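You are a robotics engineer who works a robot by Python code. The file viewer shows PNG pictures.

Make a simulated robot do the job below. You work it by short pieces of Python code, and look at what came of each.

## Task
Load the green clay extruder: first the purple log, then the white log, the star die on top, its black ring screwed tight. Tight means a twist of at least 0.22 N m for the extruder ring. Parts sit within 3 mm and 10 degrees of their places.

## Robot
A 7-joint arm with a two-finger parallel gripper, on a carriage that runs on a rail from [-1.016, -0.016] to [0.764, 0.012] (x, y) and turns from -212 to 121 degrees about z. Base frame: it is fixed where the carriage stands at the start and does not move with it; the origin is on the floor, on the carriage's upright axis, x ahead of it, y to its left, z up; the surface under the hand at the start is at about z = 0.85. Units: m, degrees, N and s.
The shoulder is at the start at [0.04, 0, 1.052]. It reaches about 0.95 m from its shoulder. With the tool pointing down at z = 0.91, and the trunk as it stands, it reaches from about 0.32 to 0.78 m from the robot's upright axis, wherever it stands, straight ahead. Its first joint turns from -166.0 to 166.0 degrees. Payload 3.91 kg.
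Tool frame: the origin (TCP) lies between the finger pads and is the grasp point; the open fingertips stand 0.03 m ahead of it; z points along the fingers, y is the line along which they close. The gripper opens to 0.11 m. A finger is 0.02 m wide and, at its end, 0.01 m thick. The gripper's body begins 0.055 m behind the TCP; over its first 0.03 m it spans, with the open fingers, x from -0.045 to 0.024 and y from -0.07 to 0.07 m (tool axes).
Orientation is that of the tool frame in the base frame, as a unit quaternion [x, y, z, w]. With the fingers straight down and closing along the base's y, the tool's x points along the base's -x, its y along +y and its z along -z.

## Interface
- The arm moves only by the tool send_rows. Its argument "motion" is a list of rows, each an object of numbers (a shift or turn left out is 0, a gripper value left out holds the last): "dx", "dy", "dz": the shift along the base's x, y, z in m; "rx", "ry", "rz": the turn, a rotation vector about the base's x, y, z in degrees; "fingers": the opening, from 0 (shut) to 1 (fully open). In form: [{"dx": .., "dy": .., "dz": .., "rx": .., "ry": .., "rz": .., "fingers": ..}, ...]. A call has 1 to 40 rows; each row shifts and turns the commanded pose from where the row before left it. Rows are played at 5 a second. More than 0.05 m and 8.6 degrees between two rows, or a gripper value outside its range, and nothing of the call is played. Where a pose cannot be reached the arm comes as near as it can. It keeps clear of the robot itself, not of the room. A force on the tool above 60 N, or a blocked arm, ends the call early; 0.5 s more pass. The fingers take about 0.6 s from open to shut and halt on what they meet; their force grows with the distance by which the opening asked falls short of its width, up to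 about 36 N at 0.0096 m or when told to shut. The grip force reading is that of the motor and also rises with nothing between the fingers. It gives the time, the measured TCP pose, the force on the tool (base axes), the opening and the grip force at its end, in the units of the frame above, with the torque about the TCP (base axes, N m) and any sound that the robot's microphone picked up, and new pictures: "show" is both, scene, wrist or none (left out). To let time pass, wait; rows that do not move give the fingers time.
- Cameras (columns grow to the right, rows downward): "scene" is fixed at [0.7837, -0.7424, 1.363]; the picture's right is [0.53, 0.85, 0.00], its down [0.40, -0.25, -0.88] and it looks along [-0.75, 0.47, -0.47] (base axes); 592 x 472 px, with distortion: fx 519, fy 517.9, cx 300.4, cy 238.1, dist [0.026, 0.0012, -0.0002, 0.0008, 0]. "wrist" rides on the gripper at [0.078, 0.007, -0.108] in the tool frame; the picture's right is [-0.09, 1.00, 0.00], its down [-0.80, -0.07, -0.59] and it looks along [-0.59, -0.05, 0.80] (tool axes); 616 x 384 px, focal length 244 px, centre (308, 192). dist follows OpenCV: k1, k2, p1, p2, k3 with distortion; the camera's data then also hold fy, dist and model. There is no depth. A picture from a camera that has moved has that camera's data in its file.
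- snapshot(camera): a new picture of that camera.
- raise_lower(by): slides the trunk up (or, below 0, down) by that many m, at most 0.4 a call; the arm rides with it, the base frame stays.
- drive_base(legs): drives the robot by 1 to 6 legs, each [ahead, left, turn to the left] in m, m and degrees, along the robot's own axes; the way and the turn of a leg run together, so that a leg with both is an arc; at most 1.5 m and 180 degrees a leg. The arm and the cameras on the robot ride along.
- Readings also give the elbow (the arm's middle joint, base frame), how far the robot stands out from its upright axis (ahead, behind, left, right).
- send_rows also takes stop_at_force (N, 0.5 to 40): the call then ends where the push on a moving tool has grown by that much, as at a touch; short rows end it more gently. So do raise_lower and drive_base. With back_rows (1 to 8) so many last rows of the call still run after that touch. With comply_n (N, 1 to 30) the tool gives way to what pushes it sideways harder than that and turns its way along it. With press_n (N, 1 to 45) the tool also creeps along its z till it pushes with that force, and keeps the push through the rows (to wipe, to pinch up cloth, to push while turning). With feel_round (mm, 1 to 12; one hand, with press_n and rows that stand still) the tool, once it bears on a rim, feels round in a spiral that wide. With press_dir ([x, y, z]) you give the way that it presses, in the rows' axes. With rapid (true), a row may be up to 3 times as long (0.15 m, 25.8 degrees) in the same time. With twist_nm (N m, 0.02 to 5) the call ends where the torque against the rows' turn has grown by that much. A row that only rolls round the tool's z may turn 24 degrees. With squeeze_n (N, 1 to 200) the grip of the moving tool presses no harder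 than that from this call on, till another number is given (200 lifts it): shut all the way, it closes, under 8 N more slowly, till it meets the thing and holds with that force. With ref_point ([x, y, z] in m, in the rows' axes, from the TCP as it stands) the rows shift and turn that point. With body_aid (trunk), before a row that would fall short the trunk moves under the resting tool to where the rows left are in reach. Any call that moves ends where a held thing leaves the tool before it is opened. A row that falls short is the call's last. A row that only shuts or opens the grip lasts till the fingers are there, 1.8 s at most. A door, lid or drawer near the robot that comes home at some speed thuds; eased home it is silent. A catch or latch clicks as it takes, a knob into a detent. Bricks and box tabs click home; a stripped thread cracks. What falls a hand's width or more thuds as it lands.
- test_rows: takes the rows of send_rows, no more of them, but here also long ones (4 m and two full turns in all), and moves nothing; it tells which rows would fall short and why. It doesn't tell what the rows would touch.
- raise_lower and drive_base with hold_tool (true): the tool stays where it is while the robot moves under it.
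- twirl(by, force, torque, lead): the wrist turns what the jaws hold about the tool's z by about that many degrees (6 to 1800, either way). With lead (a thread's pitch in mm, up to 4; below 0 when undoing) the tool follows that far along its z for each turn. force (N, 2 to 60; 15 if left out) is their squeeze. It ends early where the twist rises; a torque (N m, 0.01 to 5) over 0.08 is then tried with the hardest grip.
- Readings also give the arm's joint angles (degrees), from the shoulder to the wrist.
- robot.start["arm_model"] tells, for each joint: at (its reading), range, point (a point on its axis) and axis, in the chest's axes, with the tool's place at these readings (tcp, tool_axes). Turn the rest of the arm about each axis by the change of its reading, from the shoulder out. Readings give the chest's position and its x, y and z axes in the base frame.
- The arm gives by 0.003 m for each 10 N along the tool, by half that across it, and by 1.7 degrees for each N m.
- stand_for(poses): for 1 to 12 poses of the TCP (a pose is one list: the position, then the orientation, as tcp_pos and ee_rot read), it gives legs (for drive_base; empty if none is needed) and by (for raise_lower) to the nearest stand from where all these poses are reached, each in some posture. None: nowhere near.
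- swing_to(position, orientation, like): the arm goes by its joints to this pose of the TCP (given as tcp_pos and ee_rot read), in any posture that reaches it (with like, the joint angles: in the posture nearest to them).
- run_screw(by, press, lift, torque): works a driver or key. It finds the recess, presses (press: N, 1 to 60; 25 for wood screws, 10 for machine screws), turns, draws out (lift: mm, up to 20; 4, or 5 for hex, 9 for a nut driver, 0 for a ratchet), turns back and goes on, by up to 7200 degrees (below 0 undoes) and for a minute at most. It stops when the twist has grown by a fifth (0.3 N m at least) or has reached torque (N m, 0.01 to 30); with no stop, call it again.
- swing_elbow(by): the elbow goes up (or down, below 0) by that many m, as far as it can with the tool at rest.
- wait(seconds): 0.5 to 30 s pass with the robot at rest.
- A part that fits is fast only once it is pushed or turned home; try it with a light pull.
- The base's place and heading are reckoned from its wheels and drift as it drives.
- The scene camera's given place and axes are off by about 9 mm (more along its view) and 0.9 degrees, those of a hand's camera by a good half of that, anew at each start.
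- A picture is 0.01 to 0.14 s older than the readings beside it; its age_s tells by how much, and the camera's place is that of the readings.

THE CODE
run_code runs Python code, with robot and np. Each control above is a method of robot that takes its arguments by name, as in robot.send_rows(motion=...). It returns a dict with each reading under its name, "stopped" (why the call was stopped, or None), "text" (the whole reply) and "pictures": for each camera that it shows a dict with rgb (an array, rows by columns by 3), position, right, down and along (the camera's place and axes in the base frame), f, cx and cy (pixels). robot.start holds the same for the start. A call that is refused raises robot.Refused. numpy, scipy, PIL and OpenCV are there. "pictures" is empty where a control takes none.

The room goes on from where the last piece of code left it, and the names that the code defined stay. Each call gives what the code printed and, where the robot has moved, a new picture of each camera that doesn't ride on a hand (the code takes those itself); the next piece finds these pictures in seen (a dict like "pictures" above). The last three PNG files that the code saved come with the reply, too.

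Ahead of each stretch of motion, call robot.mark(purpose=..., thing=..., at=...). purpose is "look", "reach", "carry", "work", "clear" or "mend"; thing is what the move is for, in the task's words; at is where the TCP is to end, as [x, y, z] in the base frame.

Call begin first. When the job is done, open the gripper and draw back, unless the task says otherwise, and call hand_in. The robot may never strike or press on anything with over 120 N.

Request:
begin()

```text
The code runs in /workdir/runs/start0.
t: 0.0
tcp_pos: [-0.2349, -0.3237, 1.204]
ee_rot: [0.0, 1.0, -0.001, 0.0]
wrist_force: [0.2, 0.2, -0.3]
ft_torque: [0.02, 0.01, -0.03]
gripper_width: 0.1104
grasp_force: 0.1
joint angles: [141.0, 4.1, 11.2, 95.1, -0.8, 80.9, -129.6]
elbow: [-0.0056, -0.0519, 1.4276]
trunk travel left (down, up): [-0.497, 0.093]
robot x, y, heading: [-0.0, -0.0018, -0.2]
stands out: [0.976, 1.227, 0.223, 0.394]
chest position: [-0.0001, 0.0012, 1.0511]
chest axes: [[1.0, 0.0, 0.0], [0.0, 1.0, 0.0], [0.0, 0.0, 1.0]]
at 0 s; pictures: scene
```

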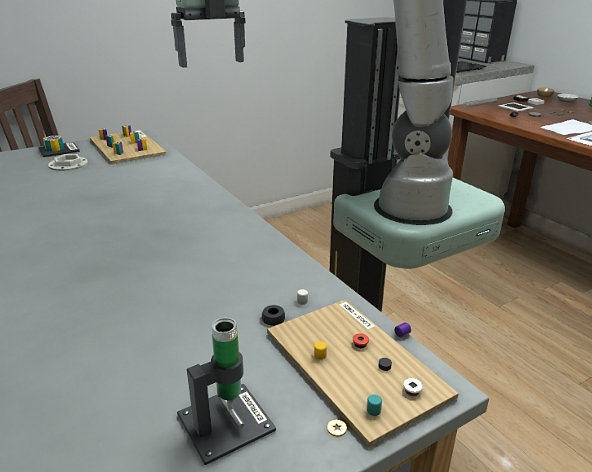

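```python
import cv2, json
from PIL import Image
print(robot.start.keys())
print(robot.start['text'])
print(robot.start['arm_model'])
s=robot.snapshot(camera='scene')
P=s['pictures']['scene']
print({k:v for k,v in P.items() if k!='rgb'})
w=robot.snapshot(camera='wrist')
W=w['pictures']['wrist']
print({k:v for k,v in W.items() if k!='rgb'})
def save(img,name,box=None,z=1):
    if box is not None:
        img=img[box[1]:box[3],box[0]:box[2]]
    img=cv2.resize(np.ascontiguousarray(img),None,fx=z,fy=z,interpolation=cv2.INTER_CUBIC)
    Image.fromarray(img).save(name)
save(P['rgb'],'a.png',(160,270,470,472),4)
save(W['rgb'],'b.png',None,2)
```

```text
dict_keys(['stopped', 'text', 't', 'tcp_pos', 'ee_rot', 'wrist_force', 'ft_torque', 'gripper_width', 'grasp_force', 'joint angles', 'elbow', 'trunk travel left (down, up)', 'robot x, y, heading', 'stands out', 'chest position', 'chest axes', 'pictures', 'arm_model'])
t: 0.0
tcp_pos: [-0.2349, -0.3237, 1.204]
ee_rot: [0.0, 1.0, -0.001, 0.0]
wrist_force: [0.2, 0.2, -0.3]
ft_torque: [0.02, 0.01, -0.03]
gripper_width: 0.1104
grasp_force: 0.1
joint angles: [141.0, 4.1, 11.2, 95.1, -0.8, 80.9, -129.6]
elbow: [-0.0056, -0.0519, 1.4276]
trunk travel left (down, up): [-0.497, 0.093]
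robot x, y, heading: [-0.0, -0.0018, -0.2]
stands out: [0.976, 1.227, 0.223, 0.394]
chest position: [-0.0001, 0.0012, 1.0511]
chest axes: [[1.0, 0.0, 0.0], [0.0, 1.0, 0.0], [0.0, 0.0, 1.0]]
{'at': [140.97, 4.05, 11.25, 95.09, -0.8, 80.94, -129.63], 'range': [[-164.0, 164.0], [-84.0, 118.0], [-147.0, 147.0], [2.0, 147.0], [-164.0, 164.0], [-115.0, 115.0], [-172.0, 172.0]], 'point': [[0.04, 0.0, -0.16], [0.04, 0.0, 0.0], [0.0337, -0.0051, 0.1137], [-0.0049, -0.0459, 0.3764], [-0.0817, -0.1378, 0.3956], [-0.2359, -0.324, 0.3571], [-0.2359, -0.324, 0.2871]], 'axis': [[0.0, 0.0, -1.0], [0.6297, -0.7769, 0.0], [-0.0549, -0.0445, 0.9975], [0.7687, -0.6394, 0.0138], [-0.6298, -0.7606, -0.1575], [0.7702, -0.6378, 0.0001], [0.0001, 0.0, -1.0]], 'slides': [False, False, False, False, False, False, False], 'tcp': [-0.2359, -0.324, 0.1521], 'tool_axes': [[-1.0, 0.0, -0.0001], [0.0, 1.0, 0.0], [0.0001, 0.0, -1.0]]}
{'position': array([ 0.7837, -0.7424,  1.363 ]), 'right': array([0.5314, 0.8471, 0.    ]), 'down': array([ 0.4002, -0.251 , -0.8814]), 'along': array([-0.7466,  0.4683, -0.4724]), 'f': 519.0, 'cx': 300.4, 'cy': 238.1, 'fy': 517.9, 'dist': array([ 0.026 ,  0.0012, -0.0002,  0.0008,  0.    ]), 'model': 'radial', 'age_s': 0.089}
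{'position': array([-0.3123, -0.3172,  1.3127]), 'right': array([ 0.0881,  0.9961, -0.0022]), 'down': array([ 0.8015, -0.0696,  0.5939]), 'along': array([ 0.5914, -0.0542, -0.8046]), 'f': 244.5, 'cx': 308.0, 'cy': 192.0, 'age_s': 0.047}
at 0 s; pictures: a.png, b.png
```

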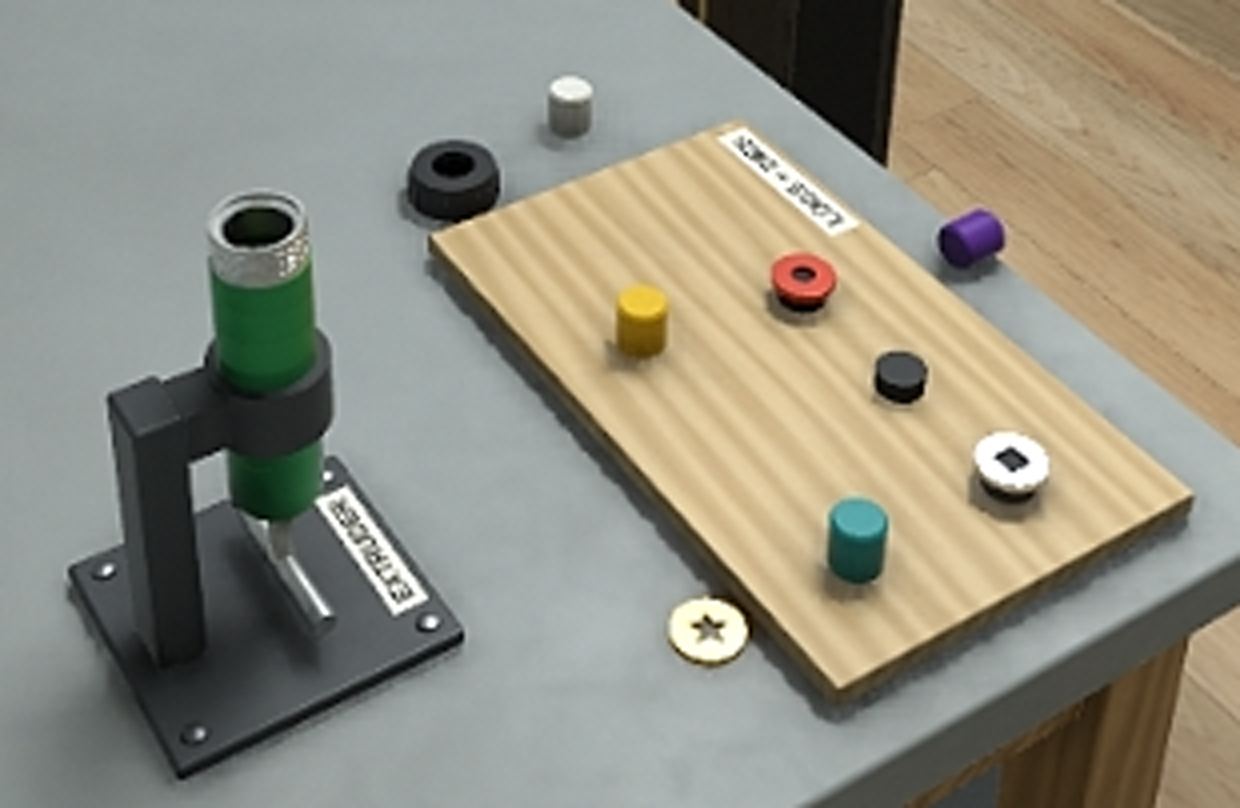

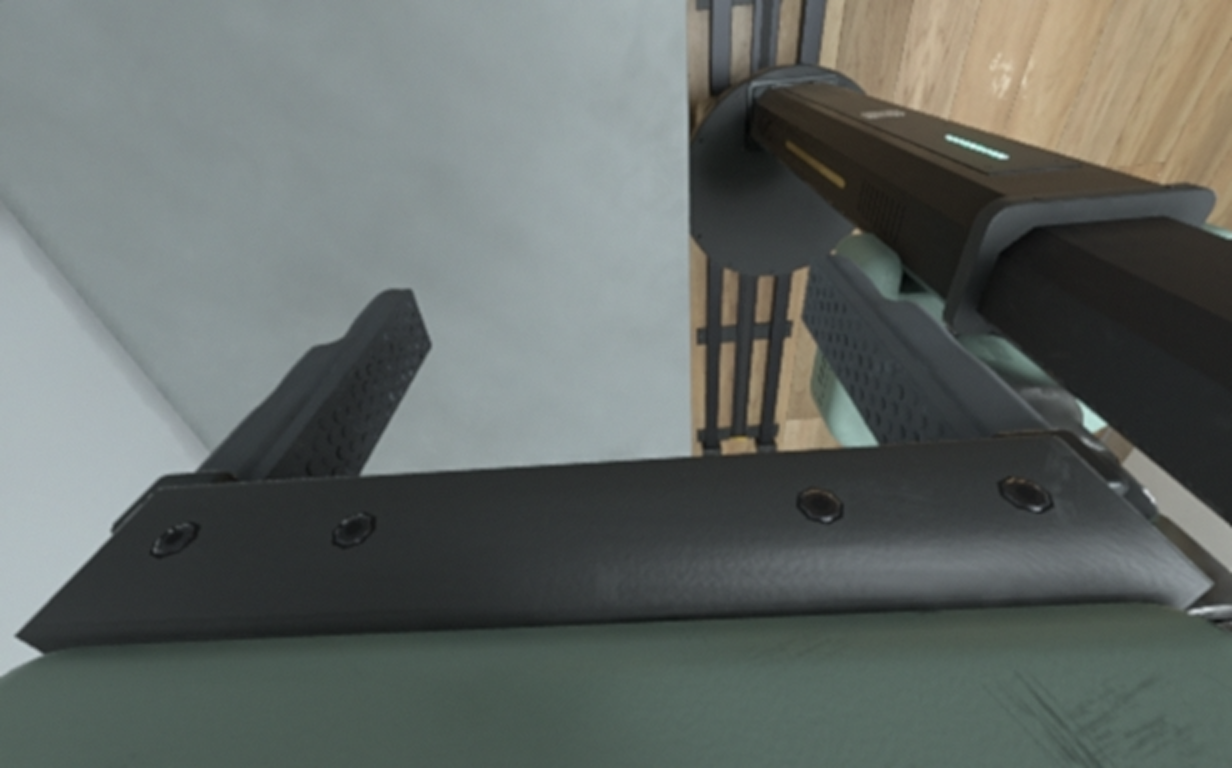

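```python
from scipy.spatial.transform import Rotation as Rot
def avgsnap(cam,n=8):
    ims=[];
    for i in range(n):
        p=robot.snapshot(camera=cam)['pictures'][cam]; ims.append(p['rgb'].astype(float))
    p=dict(p); p['rgb']=np.clip(np.mean(ims,0)+.5,0,255).astype(np.uint8); p['sd']=np.std(ims,0).mean()
    return p
def ray(P,u,v):
    if 'dist' in P:
        K=np.array([[P['f'],0,P['cx']],[0,P['fy'],P['cy']],[0,0,1]])
        x,y=cv2.undistortPoints(np.array([[[u,v]]],float),K,np.array(P['dist'])).ravel()
    else:
        x=(u-P['cx'])/P['f'];y=(v-P['cy'])/P['f']
    d=P['along']+x*P['right']+y*P['down']
    return d/np.linalg.norm(d)
def onz(P,u,v,z):
    d=ray(P,u,v);return P['position']+d*(z-P['position'][2])/d[2]
def proj(P,X):
    X=np.atleast_2d(X)-P['position']
    c=np.stack([X@P['right'],X@P['down'],X@P['along']],1)
    if 'dist' in P:
        K=np.array([[P['f'],0,P['cx']],[0,P['fy'],P['cy']],[0,0,1]])
        return cv2.projectPoints(c,np.zeros(3),np.zeros(3),K,np.array(P['dist']))[0].reshape(-1,2)
    return np.stack([P['cx']+P['f']*c[:,0]/c[:,2],P['cy']+P['f']*c[:,1]/c[:,2]],1)
np.set_printoptions(precision=4,suppress=True)
S0=avgsnap('scene',10);print(S0['sd'])
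W0=avgsnap('wrist',6)
def c4(x,y): return 160+(x+.5)/4-.5,270+(y+.5)/4-.5
for n,(x,y),z in [('purple',(971,238),.86),('white',(570,106),.86),('ring',(453,180),.858),('star',(708,630),.852),('b1',(432,238),.862),('b2',(740,122),.862),('b3',(1192,497),.862),('b4',(838,690),.862),
  ('e1',(70,570),.856),('e2',(182,768),.856),('e3',(463,632),.856),('e4',(335,457),.856),('edge1',(680,5),.85),('edge2',(1235,450),.85)]:
    X=onz(S0,*c4(x,y),z);print(n,X,np.linalg.norm(X-S0['position']))
for z in [.97,.99,1.0,1.01,1.02,1.04]: print(z,onz(S0,*c4(257,220),z))
save(S0['rgb'],'a.png',(170,305,290,470),7)
save(S0['rgb'],'b.png',(250,275,430,355),7)
save(S0['rgb'],'c.png',(310,365,440,455),8)
```

```text
0.7147702779769484
purple [ 0.3246 -0.2688  0.86  ] 0.8294652733518044
white [ 0.1672 -0.3522  0.86  ] 0.8861809079405946
ring [ 0.1839 -0.4186  0.858 ] 0.848281711422569
star [ 0.4202 -0.4615  0.852 ] 0.6871347290255636
b1 [ 0.2167 -0.4463  0.862 ] 0.8125346951639417
b2 [ 0.2172 -0.2999  0.862 ] 0.8761919939264532
b3 [ 0.4661 -0.3012  0.862 ] 0.7393053797331999
b4 [ 0.4655 -0.4476  0.862 ] 0.6627198670205869
e1 [ 0.2959 -0.621   0.856 ] 0.713976553435353
e2 [ 0.3833 -0.6198  0.856 ] 0.6575390291602362
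e3 [ 0.3838 -0.5279  0.856 ] 0.6804447188901523
e4 [ 0.2961 -0.5277  0.856 ] 0.7354705441372411
edge1 [ 0.1122 -0.2567  0.85  ] 0.9747031306153271
edge2 [ 0.4508 -0.2615  0.85  ] 0.7779907170865313
0.97 [ 0.3028 -0.5511  0.97  ]
0.99 [ 0.3273 -0.5608  0.99  ]
1.0 [ 0.3395 -0.5657  1.    ]
1.01 [ 0.3517 -0.5706  1.01  ]
1.02 [ 0.364  -0.5754  1.02  ]
1.04 [ 0.3884 -0.5852  1.04  ]
at 0 s; pictures: a.png, b.png, c.png
```

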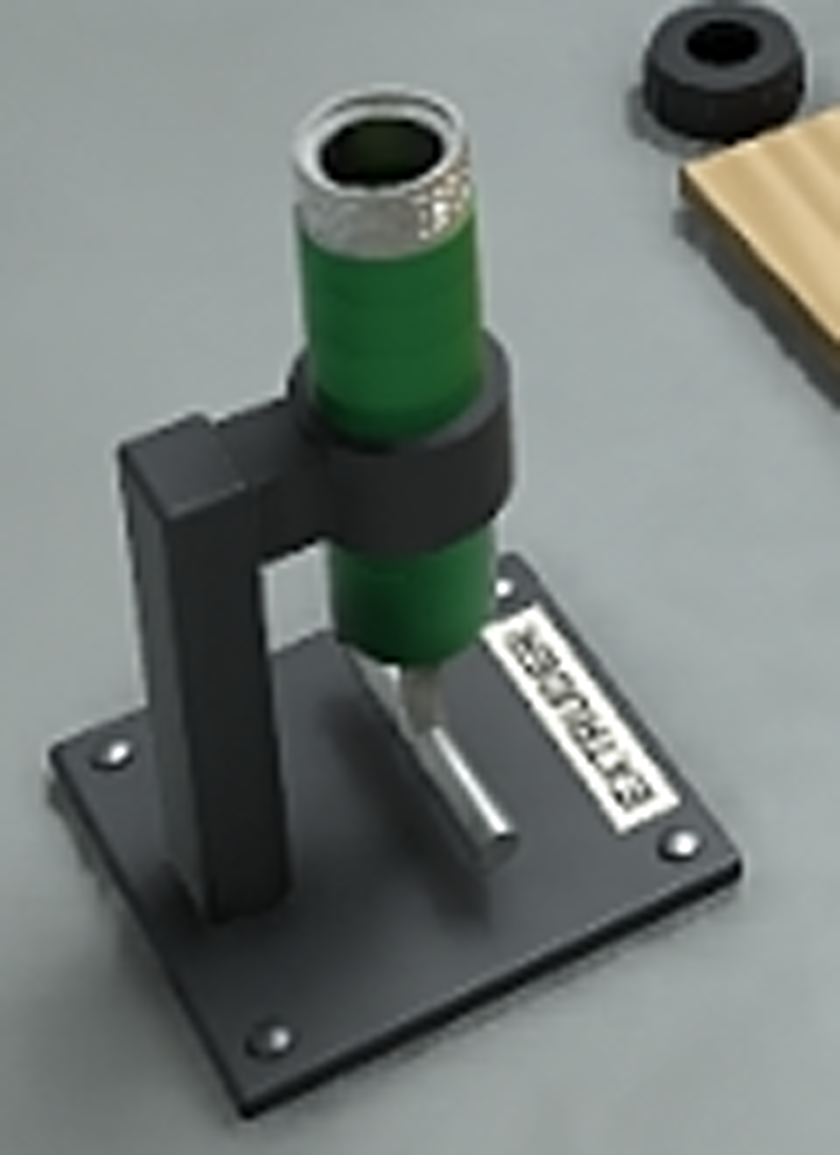

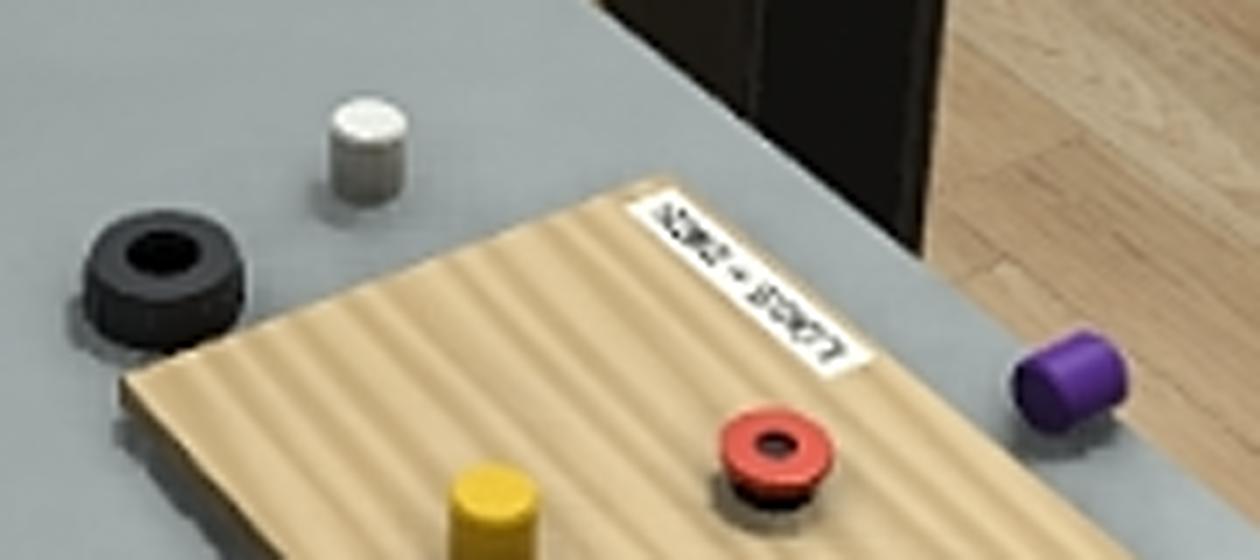

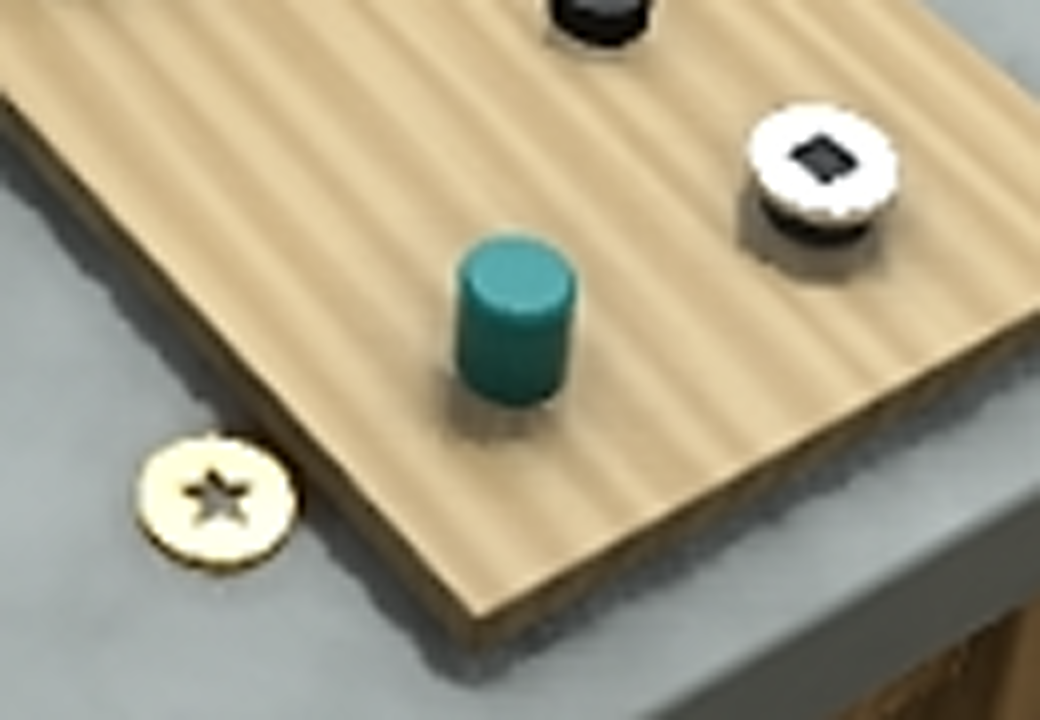

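```python
def cz(x,y,box,z): return box[0]+(x+.5)/z-.5,box[1]+(y+.5)/z-.5
a=onz(S0,*cz(1042,398,(250,275),7),.86);b=onz(S0,*cz(1098,366,(250,275),7),.86)
print(a,b,np.linalg.norm(b-a),np.degrees(np.arctan2(*(b-a)[1::-1])))
R0=Rot.from_quat([0,1,0,0])
def down(yaw): return Rot.from_euler('z',yaw,degrees=True)*R0
last=robot.start
def pose(r=None):
    r=r or last
    return np.array(r['tcp_pos'],float),Rot.from_quat(r['ee_rot'])
def rows_from(poses,p0,r0):
    rows=[]
    for p,r,f in poses:
        d=p-p0;w=(r*r0.inv()).as_rotvec(degrees=True)
        row=dict(dx=float(d[0]),dy=float(d[1]),dz=float(d[2]),rx=float(w[0]),ry=float(w[1]),rz=float(w[2]))
        if f is not None: row['fingers']=float(f)
        rows.append(row);p0,r0=p,r
    return rows
def bez(C,t):
    C=[np.array(c,float) for c in C]
    while len(C)>1: C=[(1-t)*C[i]+t*C[i+1] for i in range(len(C)-1)]
    return C[0]
def slerp(r0,r1,t): return Rot.from_rotvec((r1*r0.inv()).as_rotvec()*t)*r0
p0,r0=pose()
C=[p0,[0.0,-0.44,1.2],[0.3,-0.36,1.12],[0.325,-0.279,0.95]]
N=22
poses=[(bez(C,t),down(90*t),1-.6*t) for t in np.arange(1,N+1)/N]
print(robot.test_rows(motion=rows_from(poses,p0,r0))['text'])
def level(az,pitch=90):
    # tool z toward azimuth az, camera on top
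    return Rot.from_euler('z',az,degrees=True)*Rot.from_euler('y',-pitch,degrees=True)*down(180)
print(level(-90,0).as_matrix(),down(90).as_matrix(),level(-62).as_matrix())
for az in [-90,-75,-62]:
    d=np.array([np.cos(np.radians(az)),np.sin(np.radians(az)),0])
    ps=poses+[(np.array([.325,-.279,.882]),down(90),None),(np.array([.325,-.29,.98]),down(90),None),(np.array([.32,-.42,1.08]),level((az-90)/2,45),None),(np.array([.34,-.566,1.06])-.02*d,level(az),None),(np.array([.34,-.566,1.015])-.02*d,level(az),None)]
    print(az,robot.test_rows(motion=rows_from(ps,p0,r0))['text'])
```

```text
[ 0.3257 -0.2778  0.86  ] [ 0.3237 -0.2597  0.86  ] 0.018199616658506546 96.24792685606423
every row is in reach
[[ 0. -1.  0.]
 [-1. -0.  0.]
 [-0.  0. -1.]] [[-0. -1.  0.]
 [-1.  0.  0.]
 [-0.  0. -1.]] [[ 0.     -0.8829  0.4695]
 [-0.     -0.4695 -0.8829]
 [ 1.     -0.     -0.    ]]
-90 every row is in reach
-75 every row is in reach
-62 every row is in reach
at 0 s; pictures: scene
```

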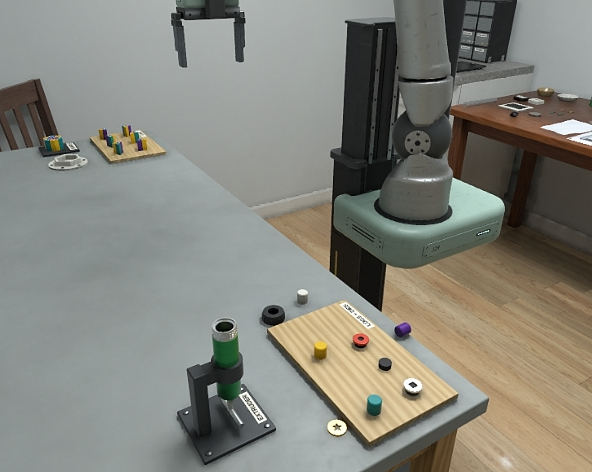

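```python
pS,rS=pose()
Tc_t=rS.inv().apply(W0['position']-pS)
Rc_t=rS.inv().as_matrix()@np.stack([W0['right'],W0['down'],W0['along']],1)
print(Tc_t,Rc_t)
def wcam(p,r,T=None,Rm=None):
    T=Tc_t if T is None else T;Rm=Rc_t if Rm is None else Rm
    M=r.as_matrix()@Rm
    return dict(position=p+r.apply(T),right=M[:,0],down=M[:,1],along=M[:,2],f=244.5,cx=308.,cy=192.)
objs=np.array([[.3246,-.2688,.86],[.167,-.352,.86],[.184,-.419,.86],[.42,-.4615,.852],[.34,-.566,1.0]])
C=[p0,[0.0,-0.44,1.2],[0.325,-0.36,1.13],[0.325,-0.279,0.935]]
def yaw1(t): return 96*t**2.2
for t in np.arange(.3,1.01,.1):
    p=bez(C,t);print(round(t,2),p,round(yaw1(t)),proj(wcam(p,down(yaw1(t))),objs).round().astype(int).tolist())
```

```text
[ 0.0774  0.0063 -0.1087] [[-0.0881 -0.8015 -0.5914]
 [ 0.9961 -0.0708 -0.0526]
 [ 0.0002 -0.5938  0.8047]]
0.3 [-0.0104 -0.3806  1.181 ] 7 [[350, 225], [320, 168], [287, 174], [273, 247], [209, 277]]
0.4 [ 0.0637 -0.3815  1.1637] 13 [[343, 209], [317, 138], [279, 142], [255, 229], [178, 252]]
0.5 [ 0.1331 -0.3753  1.1411] 21 [[334, 193], [317, 104], [273, 103], [232, 206], [133, 216]]
0.6 [ 0.1956 -0.3632  1.1128] 31 [[324, 178], [326, 65], [274, 53], [204, 175], [67, 156]]
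0.7 [ 0.2485 -0.3464  1.0783] 44 [[317, 163], [351, 24], [293, -10], [172, 132], [-46, 34]]
0.8 [ 0.2893 -0.3259  1.0375] 59 [[313, 151], [401, -10], [346, -82], [137, 64], [-360, -379]]
0.9 [ 0.3157 -0.3031  0.9898] 76 [[311, 144], [477, -17], [453, -142], [100, -55], [1806, 2832]]
1.0 [ 0.325 -0.279  0.935] 96 [[309, 145], [565, 26], [622, -151], [63, -343], [335, 725]]
at 0 s; pictures: none, as the robot has not moved
```

```python
views=[]
def brief(r):
    print('t',r['t'],'pos',r['tcp_pos'],'rot',r['ee_rot'],'F',r['wrist_force'],'T',r['ft_torque'],'w',r['gripper_width'],'g',r['grasp_force'],'J',r['joint angles'],'stop',r['stopped'])
def look(name,n=6):
    global last
    Wp=avgsnap('wrist',n);Sp=avgsnap('scene',n)
    p,r=pose()
    v=dict(name=name,W=Wp,S=Sp,p=p,r=r,w=last['gripper_width']);views.append(v);return v
cmd=[np.array(robot.start['tcp_pos']),down(0)]
def play(poses,**kw):
    global last,cmd
    rows=rows_from(poses,cmd[0],cmd[1])
    last=robot.send_rows(motion=rows,**kw)
    if last['stopped']: cmd=list(pose())
    else: cmd=[np.array(poses[-1][0],float),poses[-1][1]]
    brief(last)
    p,r=pose();print('   err mm',(p-poses[-1][0])*1000,'deg',(r*poses[-1][1].inv()).as_rotvec(degrees=True))
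    return last
def sample(fn,t0,t1,step=.035,ang=7.):
    ts=np.linspace(t0,t1,400);ps=[fn(t) for t in ts]
    c=np.r_[0,np.cumsum([max(np.linalg.norm(b[0]-a[0])/step,np.degrees((b[1]*a[1].inv()).magnitude())/ang,1e-9) for a,b in zip(ps[:-1],ps[1:])])]
    n=max(1,int(np.ceil(c[-1])))
    return [fn(t) for t in np.interp(np.arange(1,n+1)/n*c[-1],c,ts)]
f1=lambda t:(bez(C,t),down(yaw1(t)),1-.6*t)
robot.mark(purpose='reach',thing='purple log',at=[0.325,-0.279,0.882])
for t0,t1 in [(0,.42),(.42,.6),(.6,.8),(.8,1.0)]:
    play(sample(f1,t0,t1));look('in%.2f'%t1)
    if last['stopped']: break
print(last['text'])
save(views[1]['W']['rgb'],'a.png',(0,0,616,260),2.5)
save(views[2]['W']['rgb'],'b.png',(0,0,616,260),2.5)
save(views[3]['W']['rgb'],'c.png',(0,0,616,260),2.5)
```

```text
t 2.5 pos [0.079, -0.3761, 1.1554] rot [-0.123, 0.992, 0.0, -0.002] F [-0.4, 0.0, -1.2] T [0.02, -0.04, 0.04] w 0.082 g 0.0 J [111.8, -2.4, 26.9, 109.6, 0.8, 72.5, -99.3] stop None
   err mm [ 0.999   4.7254 -4.2616] deg [-0.0284  0.2275 -0.1008]
t 4.0 pos [0.1962, -0.3637, 1.1136] rot [-0.27, 0.963, 0.001, 0.0] F [0.1, -0.4, -0.5] T [0.0, 0.0, 0.0] w 0.0699 g 0.1 J [99.8, 2.7, 34.0, 111.9, -1.7, 65.9, -96.4] stop None
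   err mm [ 0.6336 -0.4792  0.824 ] deg [0.1104 0.0308 0.1207]
t 5.4 pos [0.2877, -0.3238, 1.038] rot [-0.492, 0.871, 0.001, -0.002] F [0.5, 0.0, -0.2] T [0.05, 0.02, -0.01] w 0.057 g 0.0 J [92.3, 11.5, 44.0, 117.2, -9.9, 55.0, -101.9] stop None
   err mm [-1.6208  2.1176  0.528 ] deg [-0.0126  0.2558  0.1631]
t 7.4 pos [0.325, -0.2797, 0.9377] rot [0.743, -0.67, -0.001, 0.001] F [0.0, 0.8, 0.3] T [-0.04, 0.05, -0.01] w 0.043 g 0.0 J [84.0, 23.4, 45.8, 125.0, -25.8, 41.3, -116.5] stop None
   err mm [ 0.  -0.7  2.7] deg [-0.0085  0.1618 -0.0851]
t: 7.4
tcp_pos: [0.325, -0.2797, 0.9377]
ee_rot: [0.743, -0.67, -0.001, 0.001]
wrist_force: [0.0, 0.8, 0.3]
ft_torque: [-0.04, 0.05, -0.01]
gripper_width: 0.043
grasp_force: 0.0
joint angles: [84.0, 23.4, 45.8, 125.0, -25.8, 41.3, -116.5]
elbow: [0.0827, -0.1722, 1.3914]
joints allow a turn about the tool's z of: [360.0, -90.0]
trunk travel left (down, up): [-0.497, 0.093]
robot x, y, heading: [-0.0, -0.0018, -0.2]
stands out: [0.976, 1.227, 0.223, 0.382]
chest position: [-0.0001, 0.0012, 1.0512]
chest axes: [[1.0, 0.0, 0.0], [0.0, 1.0, 0.0], [0.0, 0.0, 1.0]]
at 7 s; pictures: scene, a.png, b.png, c.png
```

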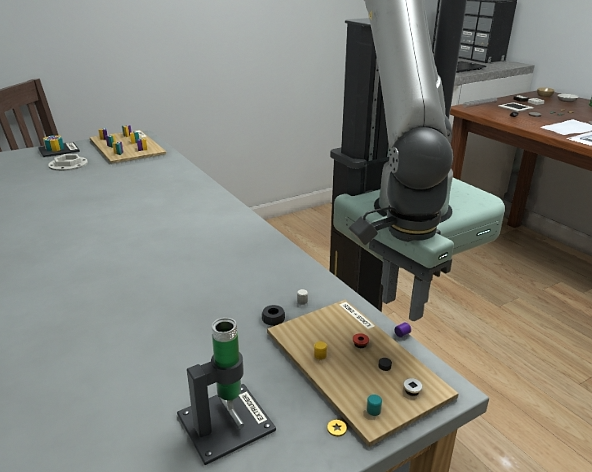

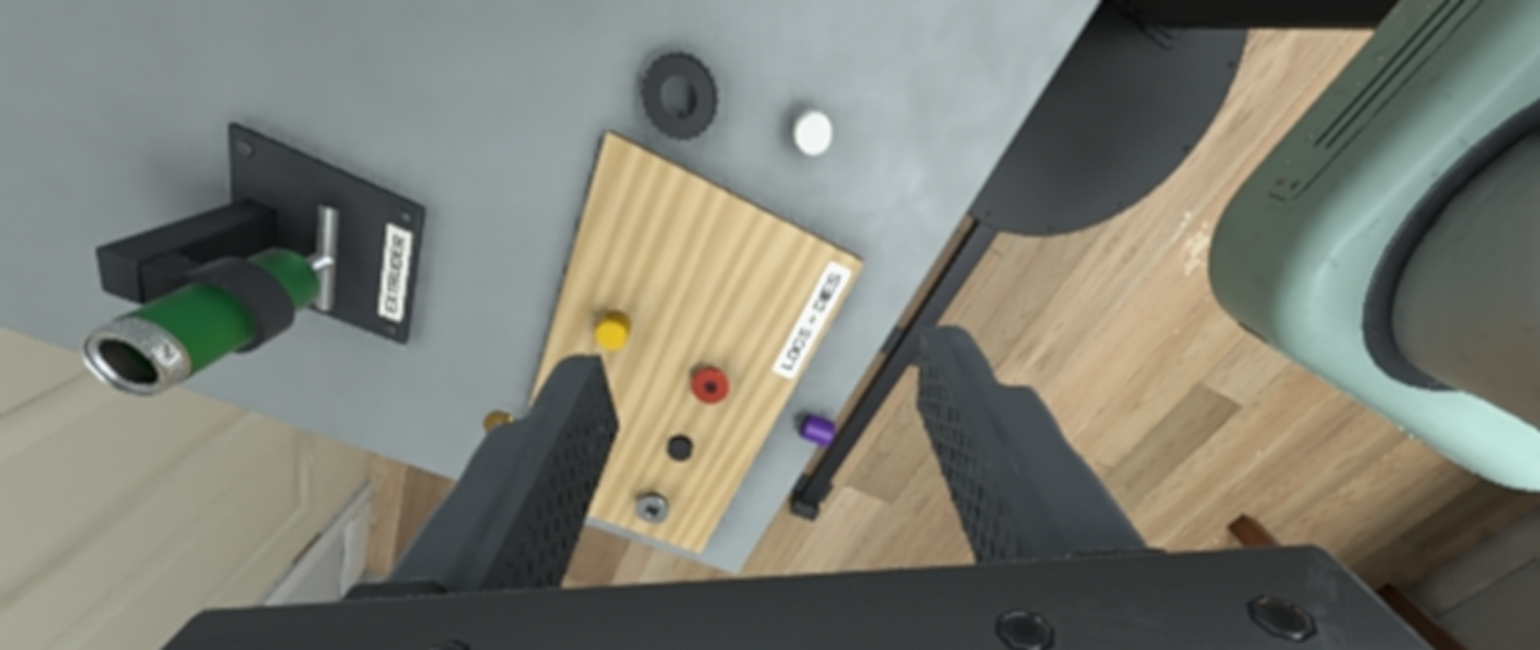

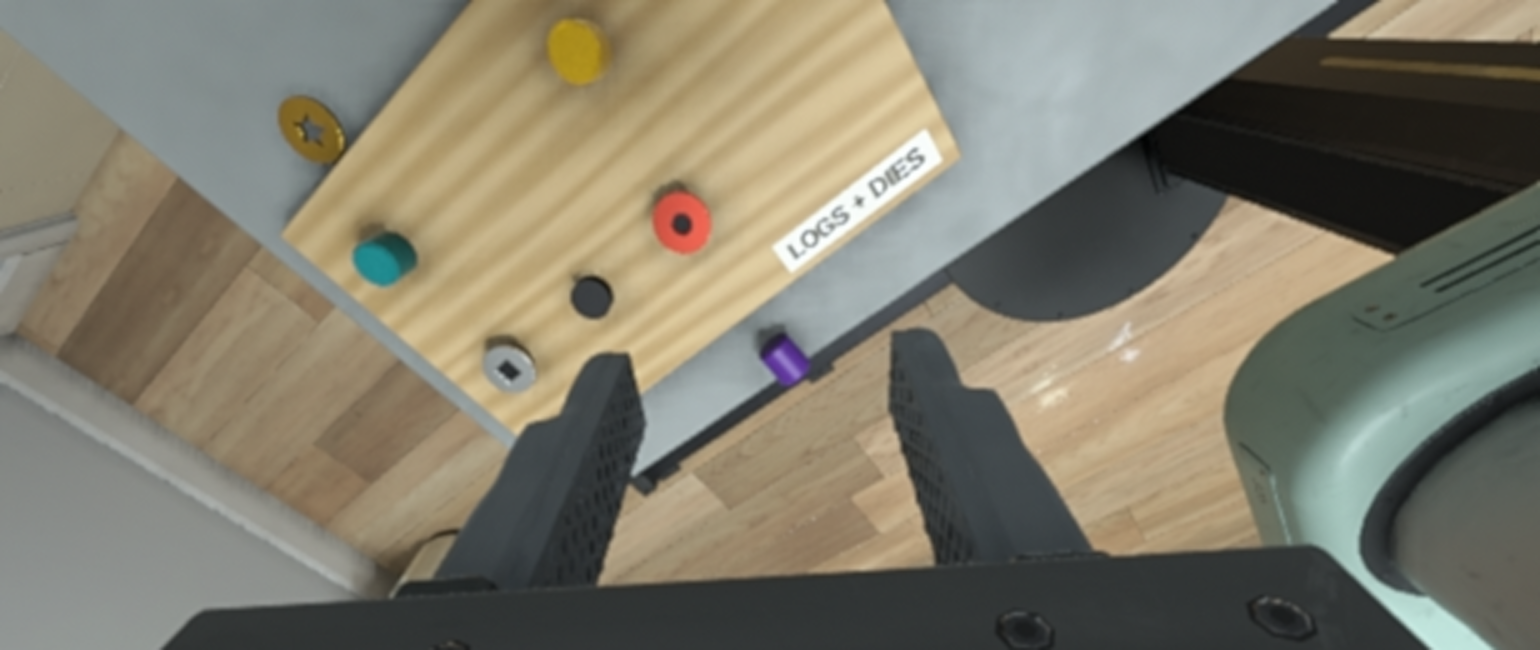

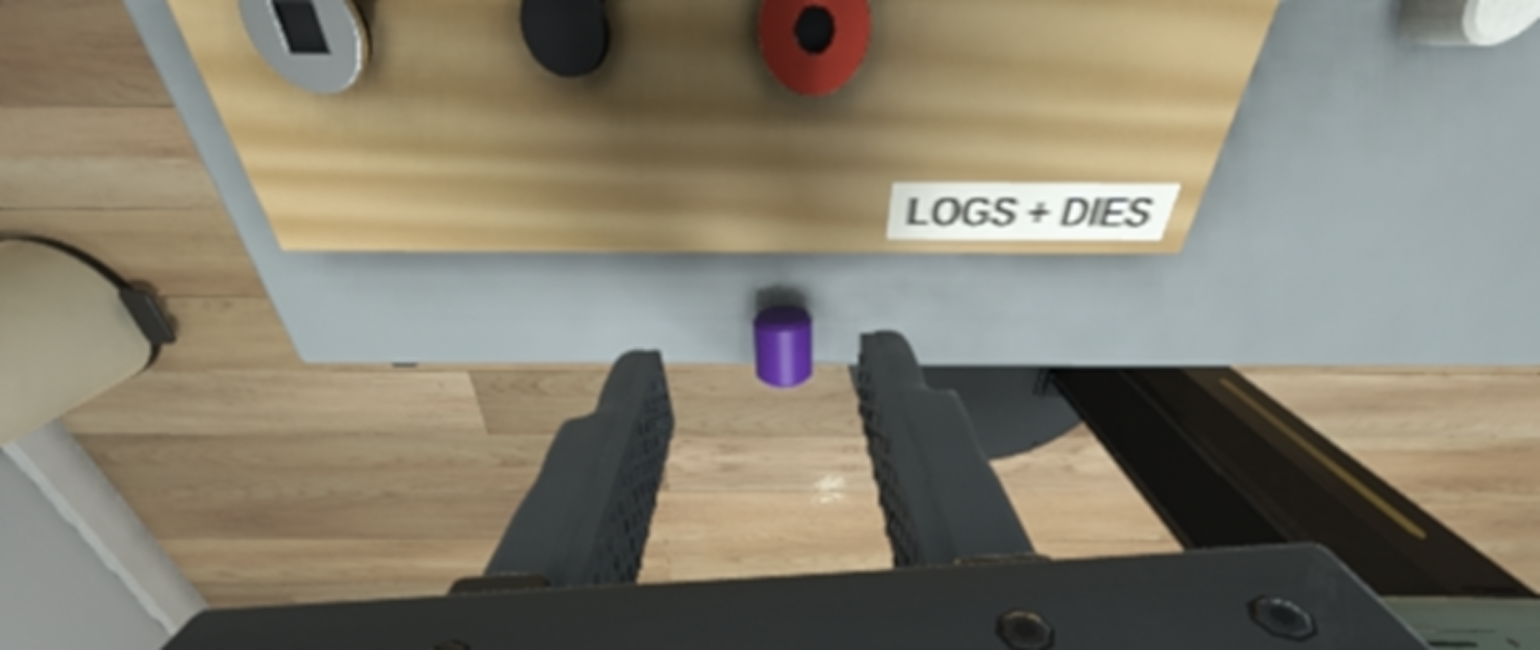

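```python
s=robot.snapshot(camera='wrist');print(s.keys(),s['text'])
def tcp_from_cam(W):
    M=np.stack([W['right'],W['down'],W['along']],1)
    r=Rot.from_matrix(M@Rc_t.T);return W['position']-r.apply(Tc_t),r
for v in views:
    p,r=tcp_from_cam(v['W']);print(v['name'],v['p'],p,(r*v['r'].inv()).as_rotvec(degrees=True),v['W']['sd'])
v=look('pre');print(tcp_from_cam(v['W'])[0],v['W']['sd'])
save(views[0]['W']['rgb'],'a.png',(120,90,400,250),5)
save(v['W']['rgb'],'b.png',(220,90,400,240),7)
save(v['S']['rgb'],'c.png',(360,260,460,350),10)
```

```text
dict_keys(['stopped', 'text', 'taken', 'pictures']) taken
in0.42 [ 0.079  -0.3761  1.1554] [ 0.0778 -0.3755  1.1556] [ 0.0786  0.0003 -0.0461] 3.5042627865094254
in0.60 [ 0.1962 -0.3637  1.1136] [ 0.197  -0.3639  1.1113] [-0.0409 -0.0221  0.0328] 7.505312002484426
in0.80 [ 0.2877 -0.3238  1.038 ] [ 0.2867 -0.3236  1.0372] [ 0.0153 -0.1306 -0.1457] 4.028905044085234
in1.00 [ 0.325  -0.2797  0.9377] [ 0.3245 -0.2812  0.9357] [ 0.0153  0.0361 -0.0451] 3.8628446759840105
[ 0.3245 -0.2812  0.9357] 4.132715047834491
at 7 s; pictures: a.png, b.png, c.png
```

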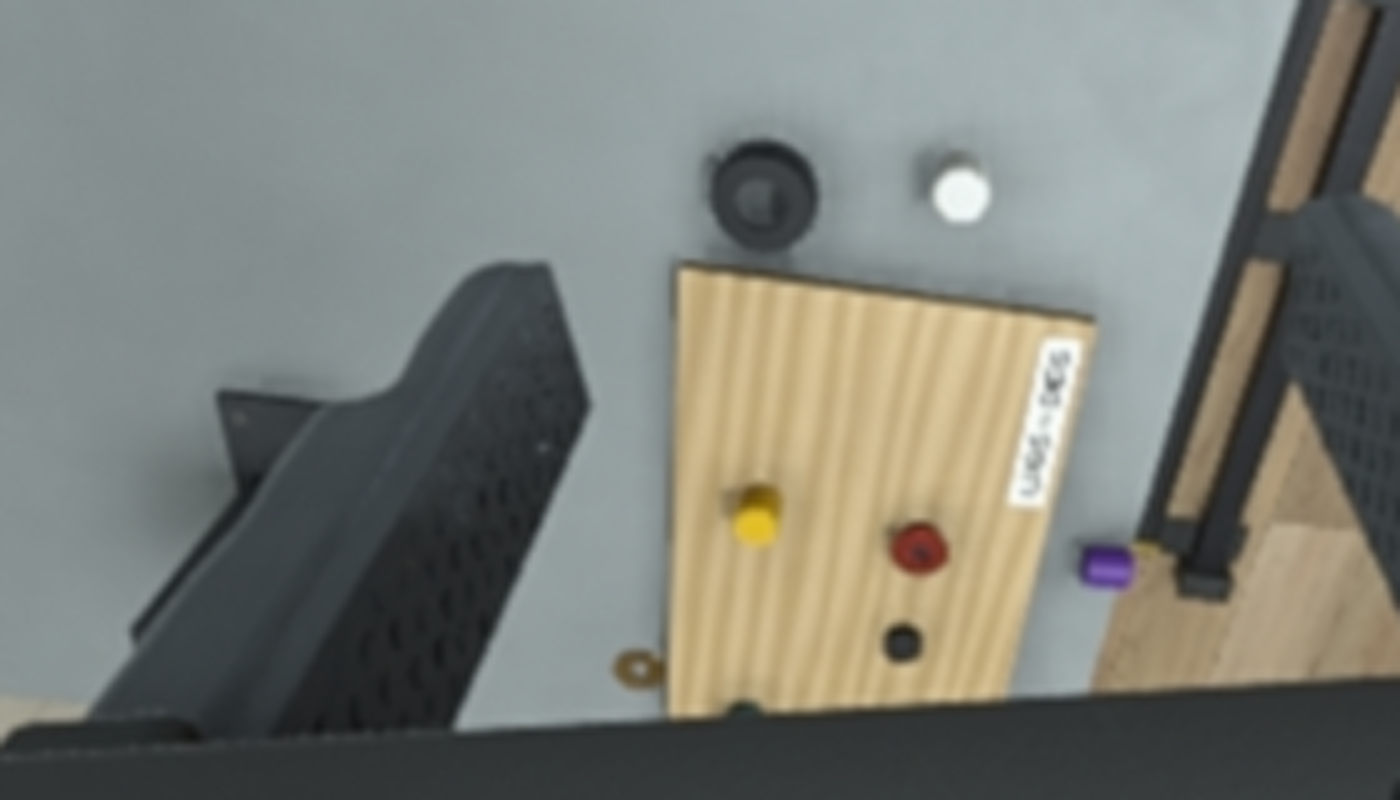

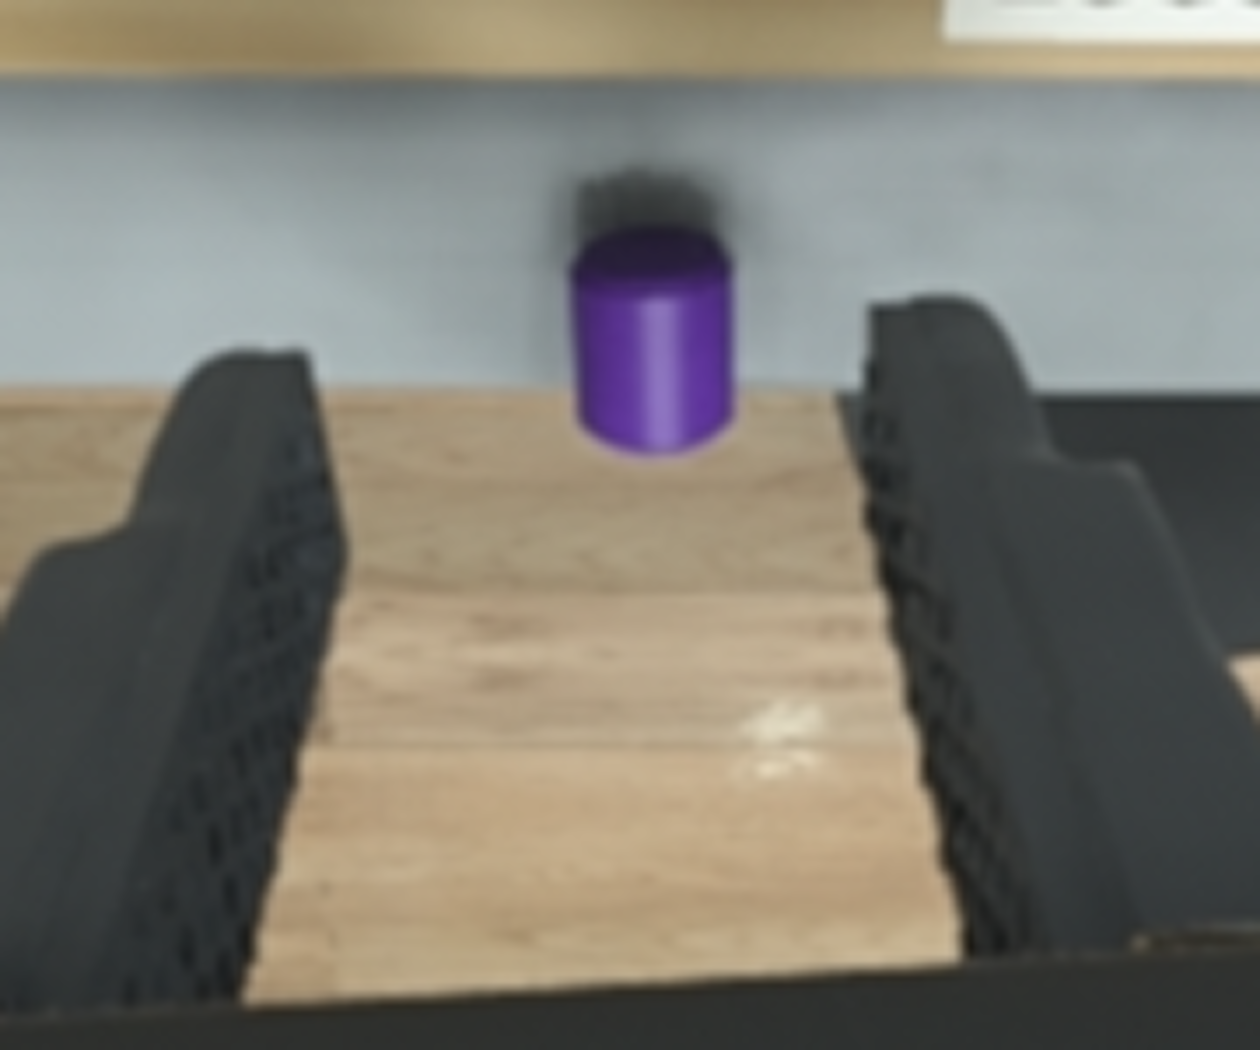

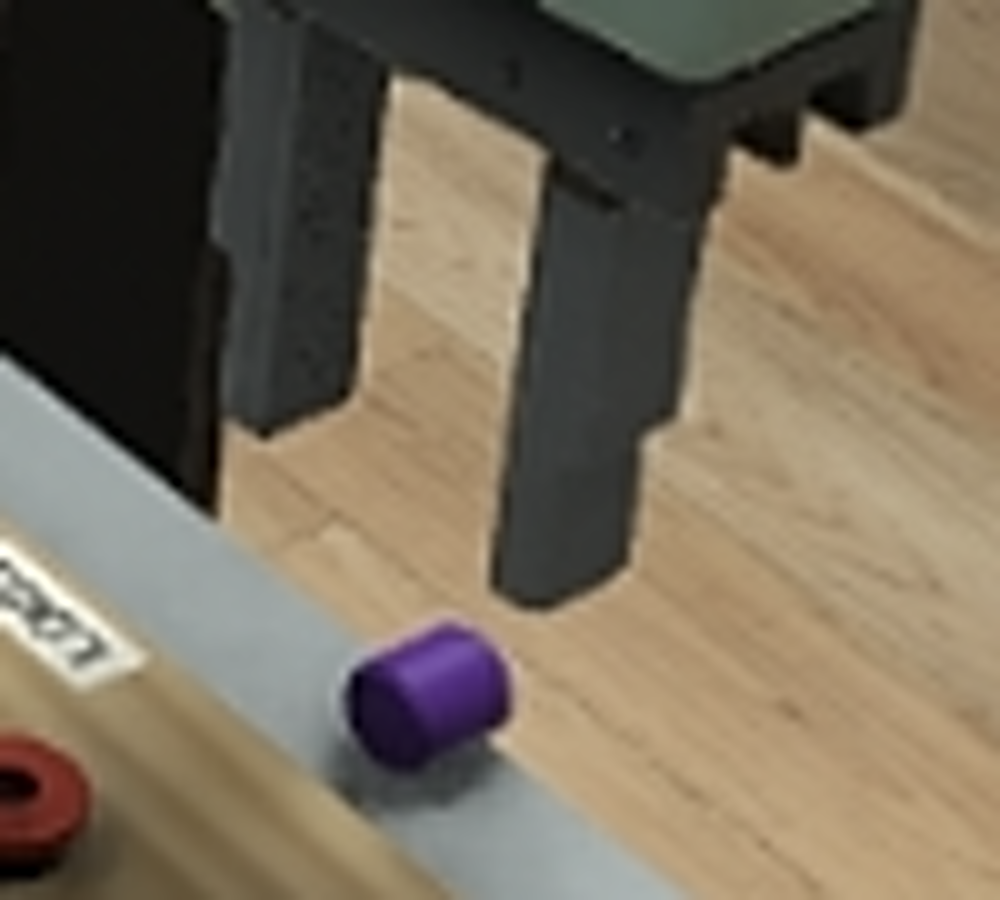

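```python
from scipy.optimize import least_squares
for v in views: v['p'],v['r']=tcp_from_cam(v['W'])
obs=[]
def add(vi,box,z,**k):
    for n,(x,y) in k.items(): obs.append((vi,n,np.array(cz(x,y,box,z))))
add(0,(120,90),5,b1=(678,266),b2=(1096,322),l1=(1042,337),l2=(1081,341),l3=(1046,507),l4=(1008,505),white=(961,195),red=(920,551),post=(902,645),yel=(756,525),star=(640,668),ring=(764,200),e1=(217,393))
add(1,(0,0),2.5,b1=(609,130),b2=(863,259),b3=(704,553),l1=(833,261),l2=(852,270),l3=(791,380),l4=(773,372),white=(813,133),red=(710,386),post=(680,448),sq=(652,509),yel=(611,333),ring=(679,96),e1=(230,123),e4=(425,206),e3=(406,343),bar=(124,362),tc=(738,571))
add(2,(0,0),2.5,b2=(961,155),b4=(282,235),l1=(926,129),l2=(944,160),l3=(791,273),l4=(772,245),red=(682,223),post=(592,298),sq=(509,370),yel=(576,52),teal=(378,261),star=(310,130))
add(4,(0,0),2.5,b2=(1182,253),b3=(281,250),l1=(1181,183),l2=(1162,240),l3=(887,239),l4=(893,183),red=(815,29),tc=(303,361))
add('S',(160,270),4,b3=(1192,497),red=(803,274),post=(901,370),sq=(1011,460),yel=(642,301),teal=(858,518),star=(708,628),white=(570,90),ring=(453,164))
add('S',(250,275),7,b1=(123,380),b2=(666,173),l1=(626,204),l2=(672,187),l3=(875,358),l4=(826,380))
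add('S',(170,305),7,e1=(50,750),e2=(245,1104),e3=(744,864),e4=(516,548),bar=(381,141))
add('S',(310,365),8,b4=(477,617))
# finger tip corners in hand pictures: (sx,sy,width,pixel)
fobs=[(1,-1,.043,cz(306,350,(220,90),7)),(-1,-1,.043,cz(348,550,(220,90),7)),(1,1,.043,cz(868,304,(220,90),7)),
      (1,-1,.082,cz(548,263,(120,90),5)),(-1,-1,.082,cz(592,403,(120,90),5)),
      (1,-1,.110,cz(411,289,(0,0),2)),(-1,-1,.110,cz(432,346,(0,0),2)),(-1,1,.110,cz(803,315,(0,0),2))]
names=sorted({o[1] for o in obs})
def cams(x):
    T=Tc_t+x[0:3];Rm=Rot.from_rotvec(x[3:6]).as_matrix()@Rc_t
    Rs=Rot.from_rotvec(x[9:12])
    S={k:S0[k] for k in ['f','fy','cx','cy','dist']};S['position']=S0['position']+x[6:9]
    for k in ['right','down','along']: S[k]=Rs.apply(S0[k])
    return T,Rm,S
I=Rot.identity()
def res(x):
    T,Rm,S=cams(x);X=dict(zip(names,x[14:].reshape(-1,3)));out=[]
    for vi,n,u in obs:
        c=S if vi=='S' else wcam(views[vi]['p'],views[vi]['r'],T,Rm)
        out+=list((proj(c,X[n])[0]-u)/(.35 if vi=='S' else .5))
    c=wcam(np.zeros(3),I,T,Rm)
    for sx,sy,w,u in fobs: out+=list((proj(c,[sx*(.01+x[12]),sy*w/2,.03+x[13]])[0]-u)/.6)
    out+=list(x[0:3]/.004)+list(x[3:6]/np.radians(.4))+list(x[6:9]/.007)+list(x[9:12]/np.radians(.7))+[x[12]/.002,x[13]/.002]
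    return np.array(out)
X0=[]
for n in names:
    vi,_,u=[o for o in obs if o[1]==n][0]
    X0.append(onz(S0 if vi=='S' else views[vi]['W'],*u,1.0 if n=='bar' else .862))
sol=least_squares(res,np.r_[np.zeros(14),np.ravel(X0)],x_scale=.001,loss='soft_l1')
x=sol.x;print(x[:3]*1e3,np.degrees(x[3:6]),x[6:9]*1e3,np.degrees(x[9:12]),x[12:14]*1e3,np.sqrt(np.mean(sol.fun**2)))
sd=np.sqrt(np.diag(np.linalg.inv(sol.jac.T@sol.jac)));print(sd[:14]*1e3)
XP=dict(zip(names,x[14:].reshape(-1,3)))
for i,n in enumerate(names): print(n,XP[n],sd[14+3*i:17+3*i]*1e3)
print(sol.fun[2*len(obs):])
Tc,Rc,SC=cams(x);xcal=x[:14].copy()
```

```text
[-14.0234   0.7889  11.502 ] [-0.1419 -0.0766  0.1101] [-4.8248  1.3007 -6.7585] [ 0.8567 -0.2963  0.6277] [-0.8628 -2.0923] 0.9330519810251172
[0.3629 0.399  3.3316 2.5836 1.7319 2.3611 3.9335 3.1236 4.6594 4.9595
 5.0286 2.8845 0.1561 3.3021]
b1 [ 0.211  -0.4446  0.8575] [0.8263 0.6757 3.4525]
b2 [ 0.2089 -0.2965  0.8599] [0.5762 0.4792 3.4357]
b3 [ 0.4578 -0.2942  0.8585] [0.801  0.5791 3.4401]
b4 [ 0.4594 -0.4415  0.8578] [1.11   0.6951 3.4967]
bar [ 0.3374 -0.5646  0.9956] [1.2816 1.0732 3.4844]
e1 [ 0.2938 -0.6182  0.851 ] [1.2912 1.0227 3.5605]
e2 [ 0.3798 -0.616   0.8484] [31060290.5261  9734049.8211 39519694.9565]
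e3 [ 0.3804 -0.5236  0.8511] [1.2483 0.8253 3.5763]
e4 [ 0.2914 -0.5242  0.8518] [1.0484 0.784  3.5059]
l1 [ 0.2168 -0.3136  0.8614] [0.6667 0.6302 3.4375]
l2 [ 0.2163 -0.3     0.8612] [0.5864 0.4899 3.4242]
l3 [ 0.2913 -0.2992  0.8607] [0.4607 0.5537 3.4689]
l4 [ 0.2914 -0.3131  0.8605] [0.4566 0.4343 3.4678]
post [ 0.3685 -0.3435  0.8659] [0.6708 0.5319 3.4455]
red [ 0.3139 -0.3449  0.8707] [0.3995 0.3706 3.4323]
ring [ 0.1809 -0.4176  0.863 ] [0.8935 0.7389 3.4806]
sq [ 0.4235 -0.3432  0.8698] [0.8178 0.598  3.4695]
star [ 0.4162 -0.4577  0.8504] [1.0027 0.6602 3.4872]
tc [ 0.4831 -0.2511  0.8381] [6.7635 3.8711 8.933 ]
teal [ 0.4234 -0.4077  0.8769] [0.9379 0.5899 3.4713]
white [ 0.166  -0.3533  0.8681] [0.7173 0.7053 3.4774]
yel [ 0.3042 -0.4088  0.8777] [0.6796 0.5351 3.425 ]
[ 2.0457 -0.2806  2.0771 -0.2515 -0.7642 -0.6034  0.8689  0.3294  0.4626
  0.6118 -0.3148  0.4502 -0.5934 -0.5933  0.4555  0.4735 -3.5058  0.1972
  2.8755 -0.3547 -0.1915  0.2752 -0.6893  0.1858 -0.9655  1.2238 -0.4233
  0.8968 -0.4314 -1.0462]
at 7 s; pictures: none, as the robot has not moved
```

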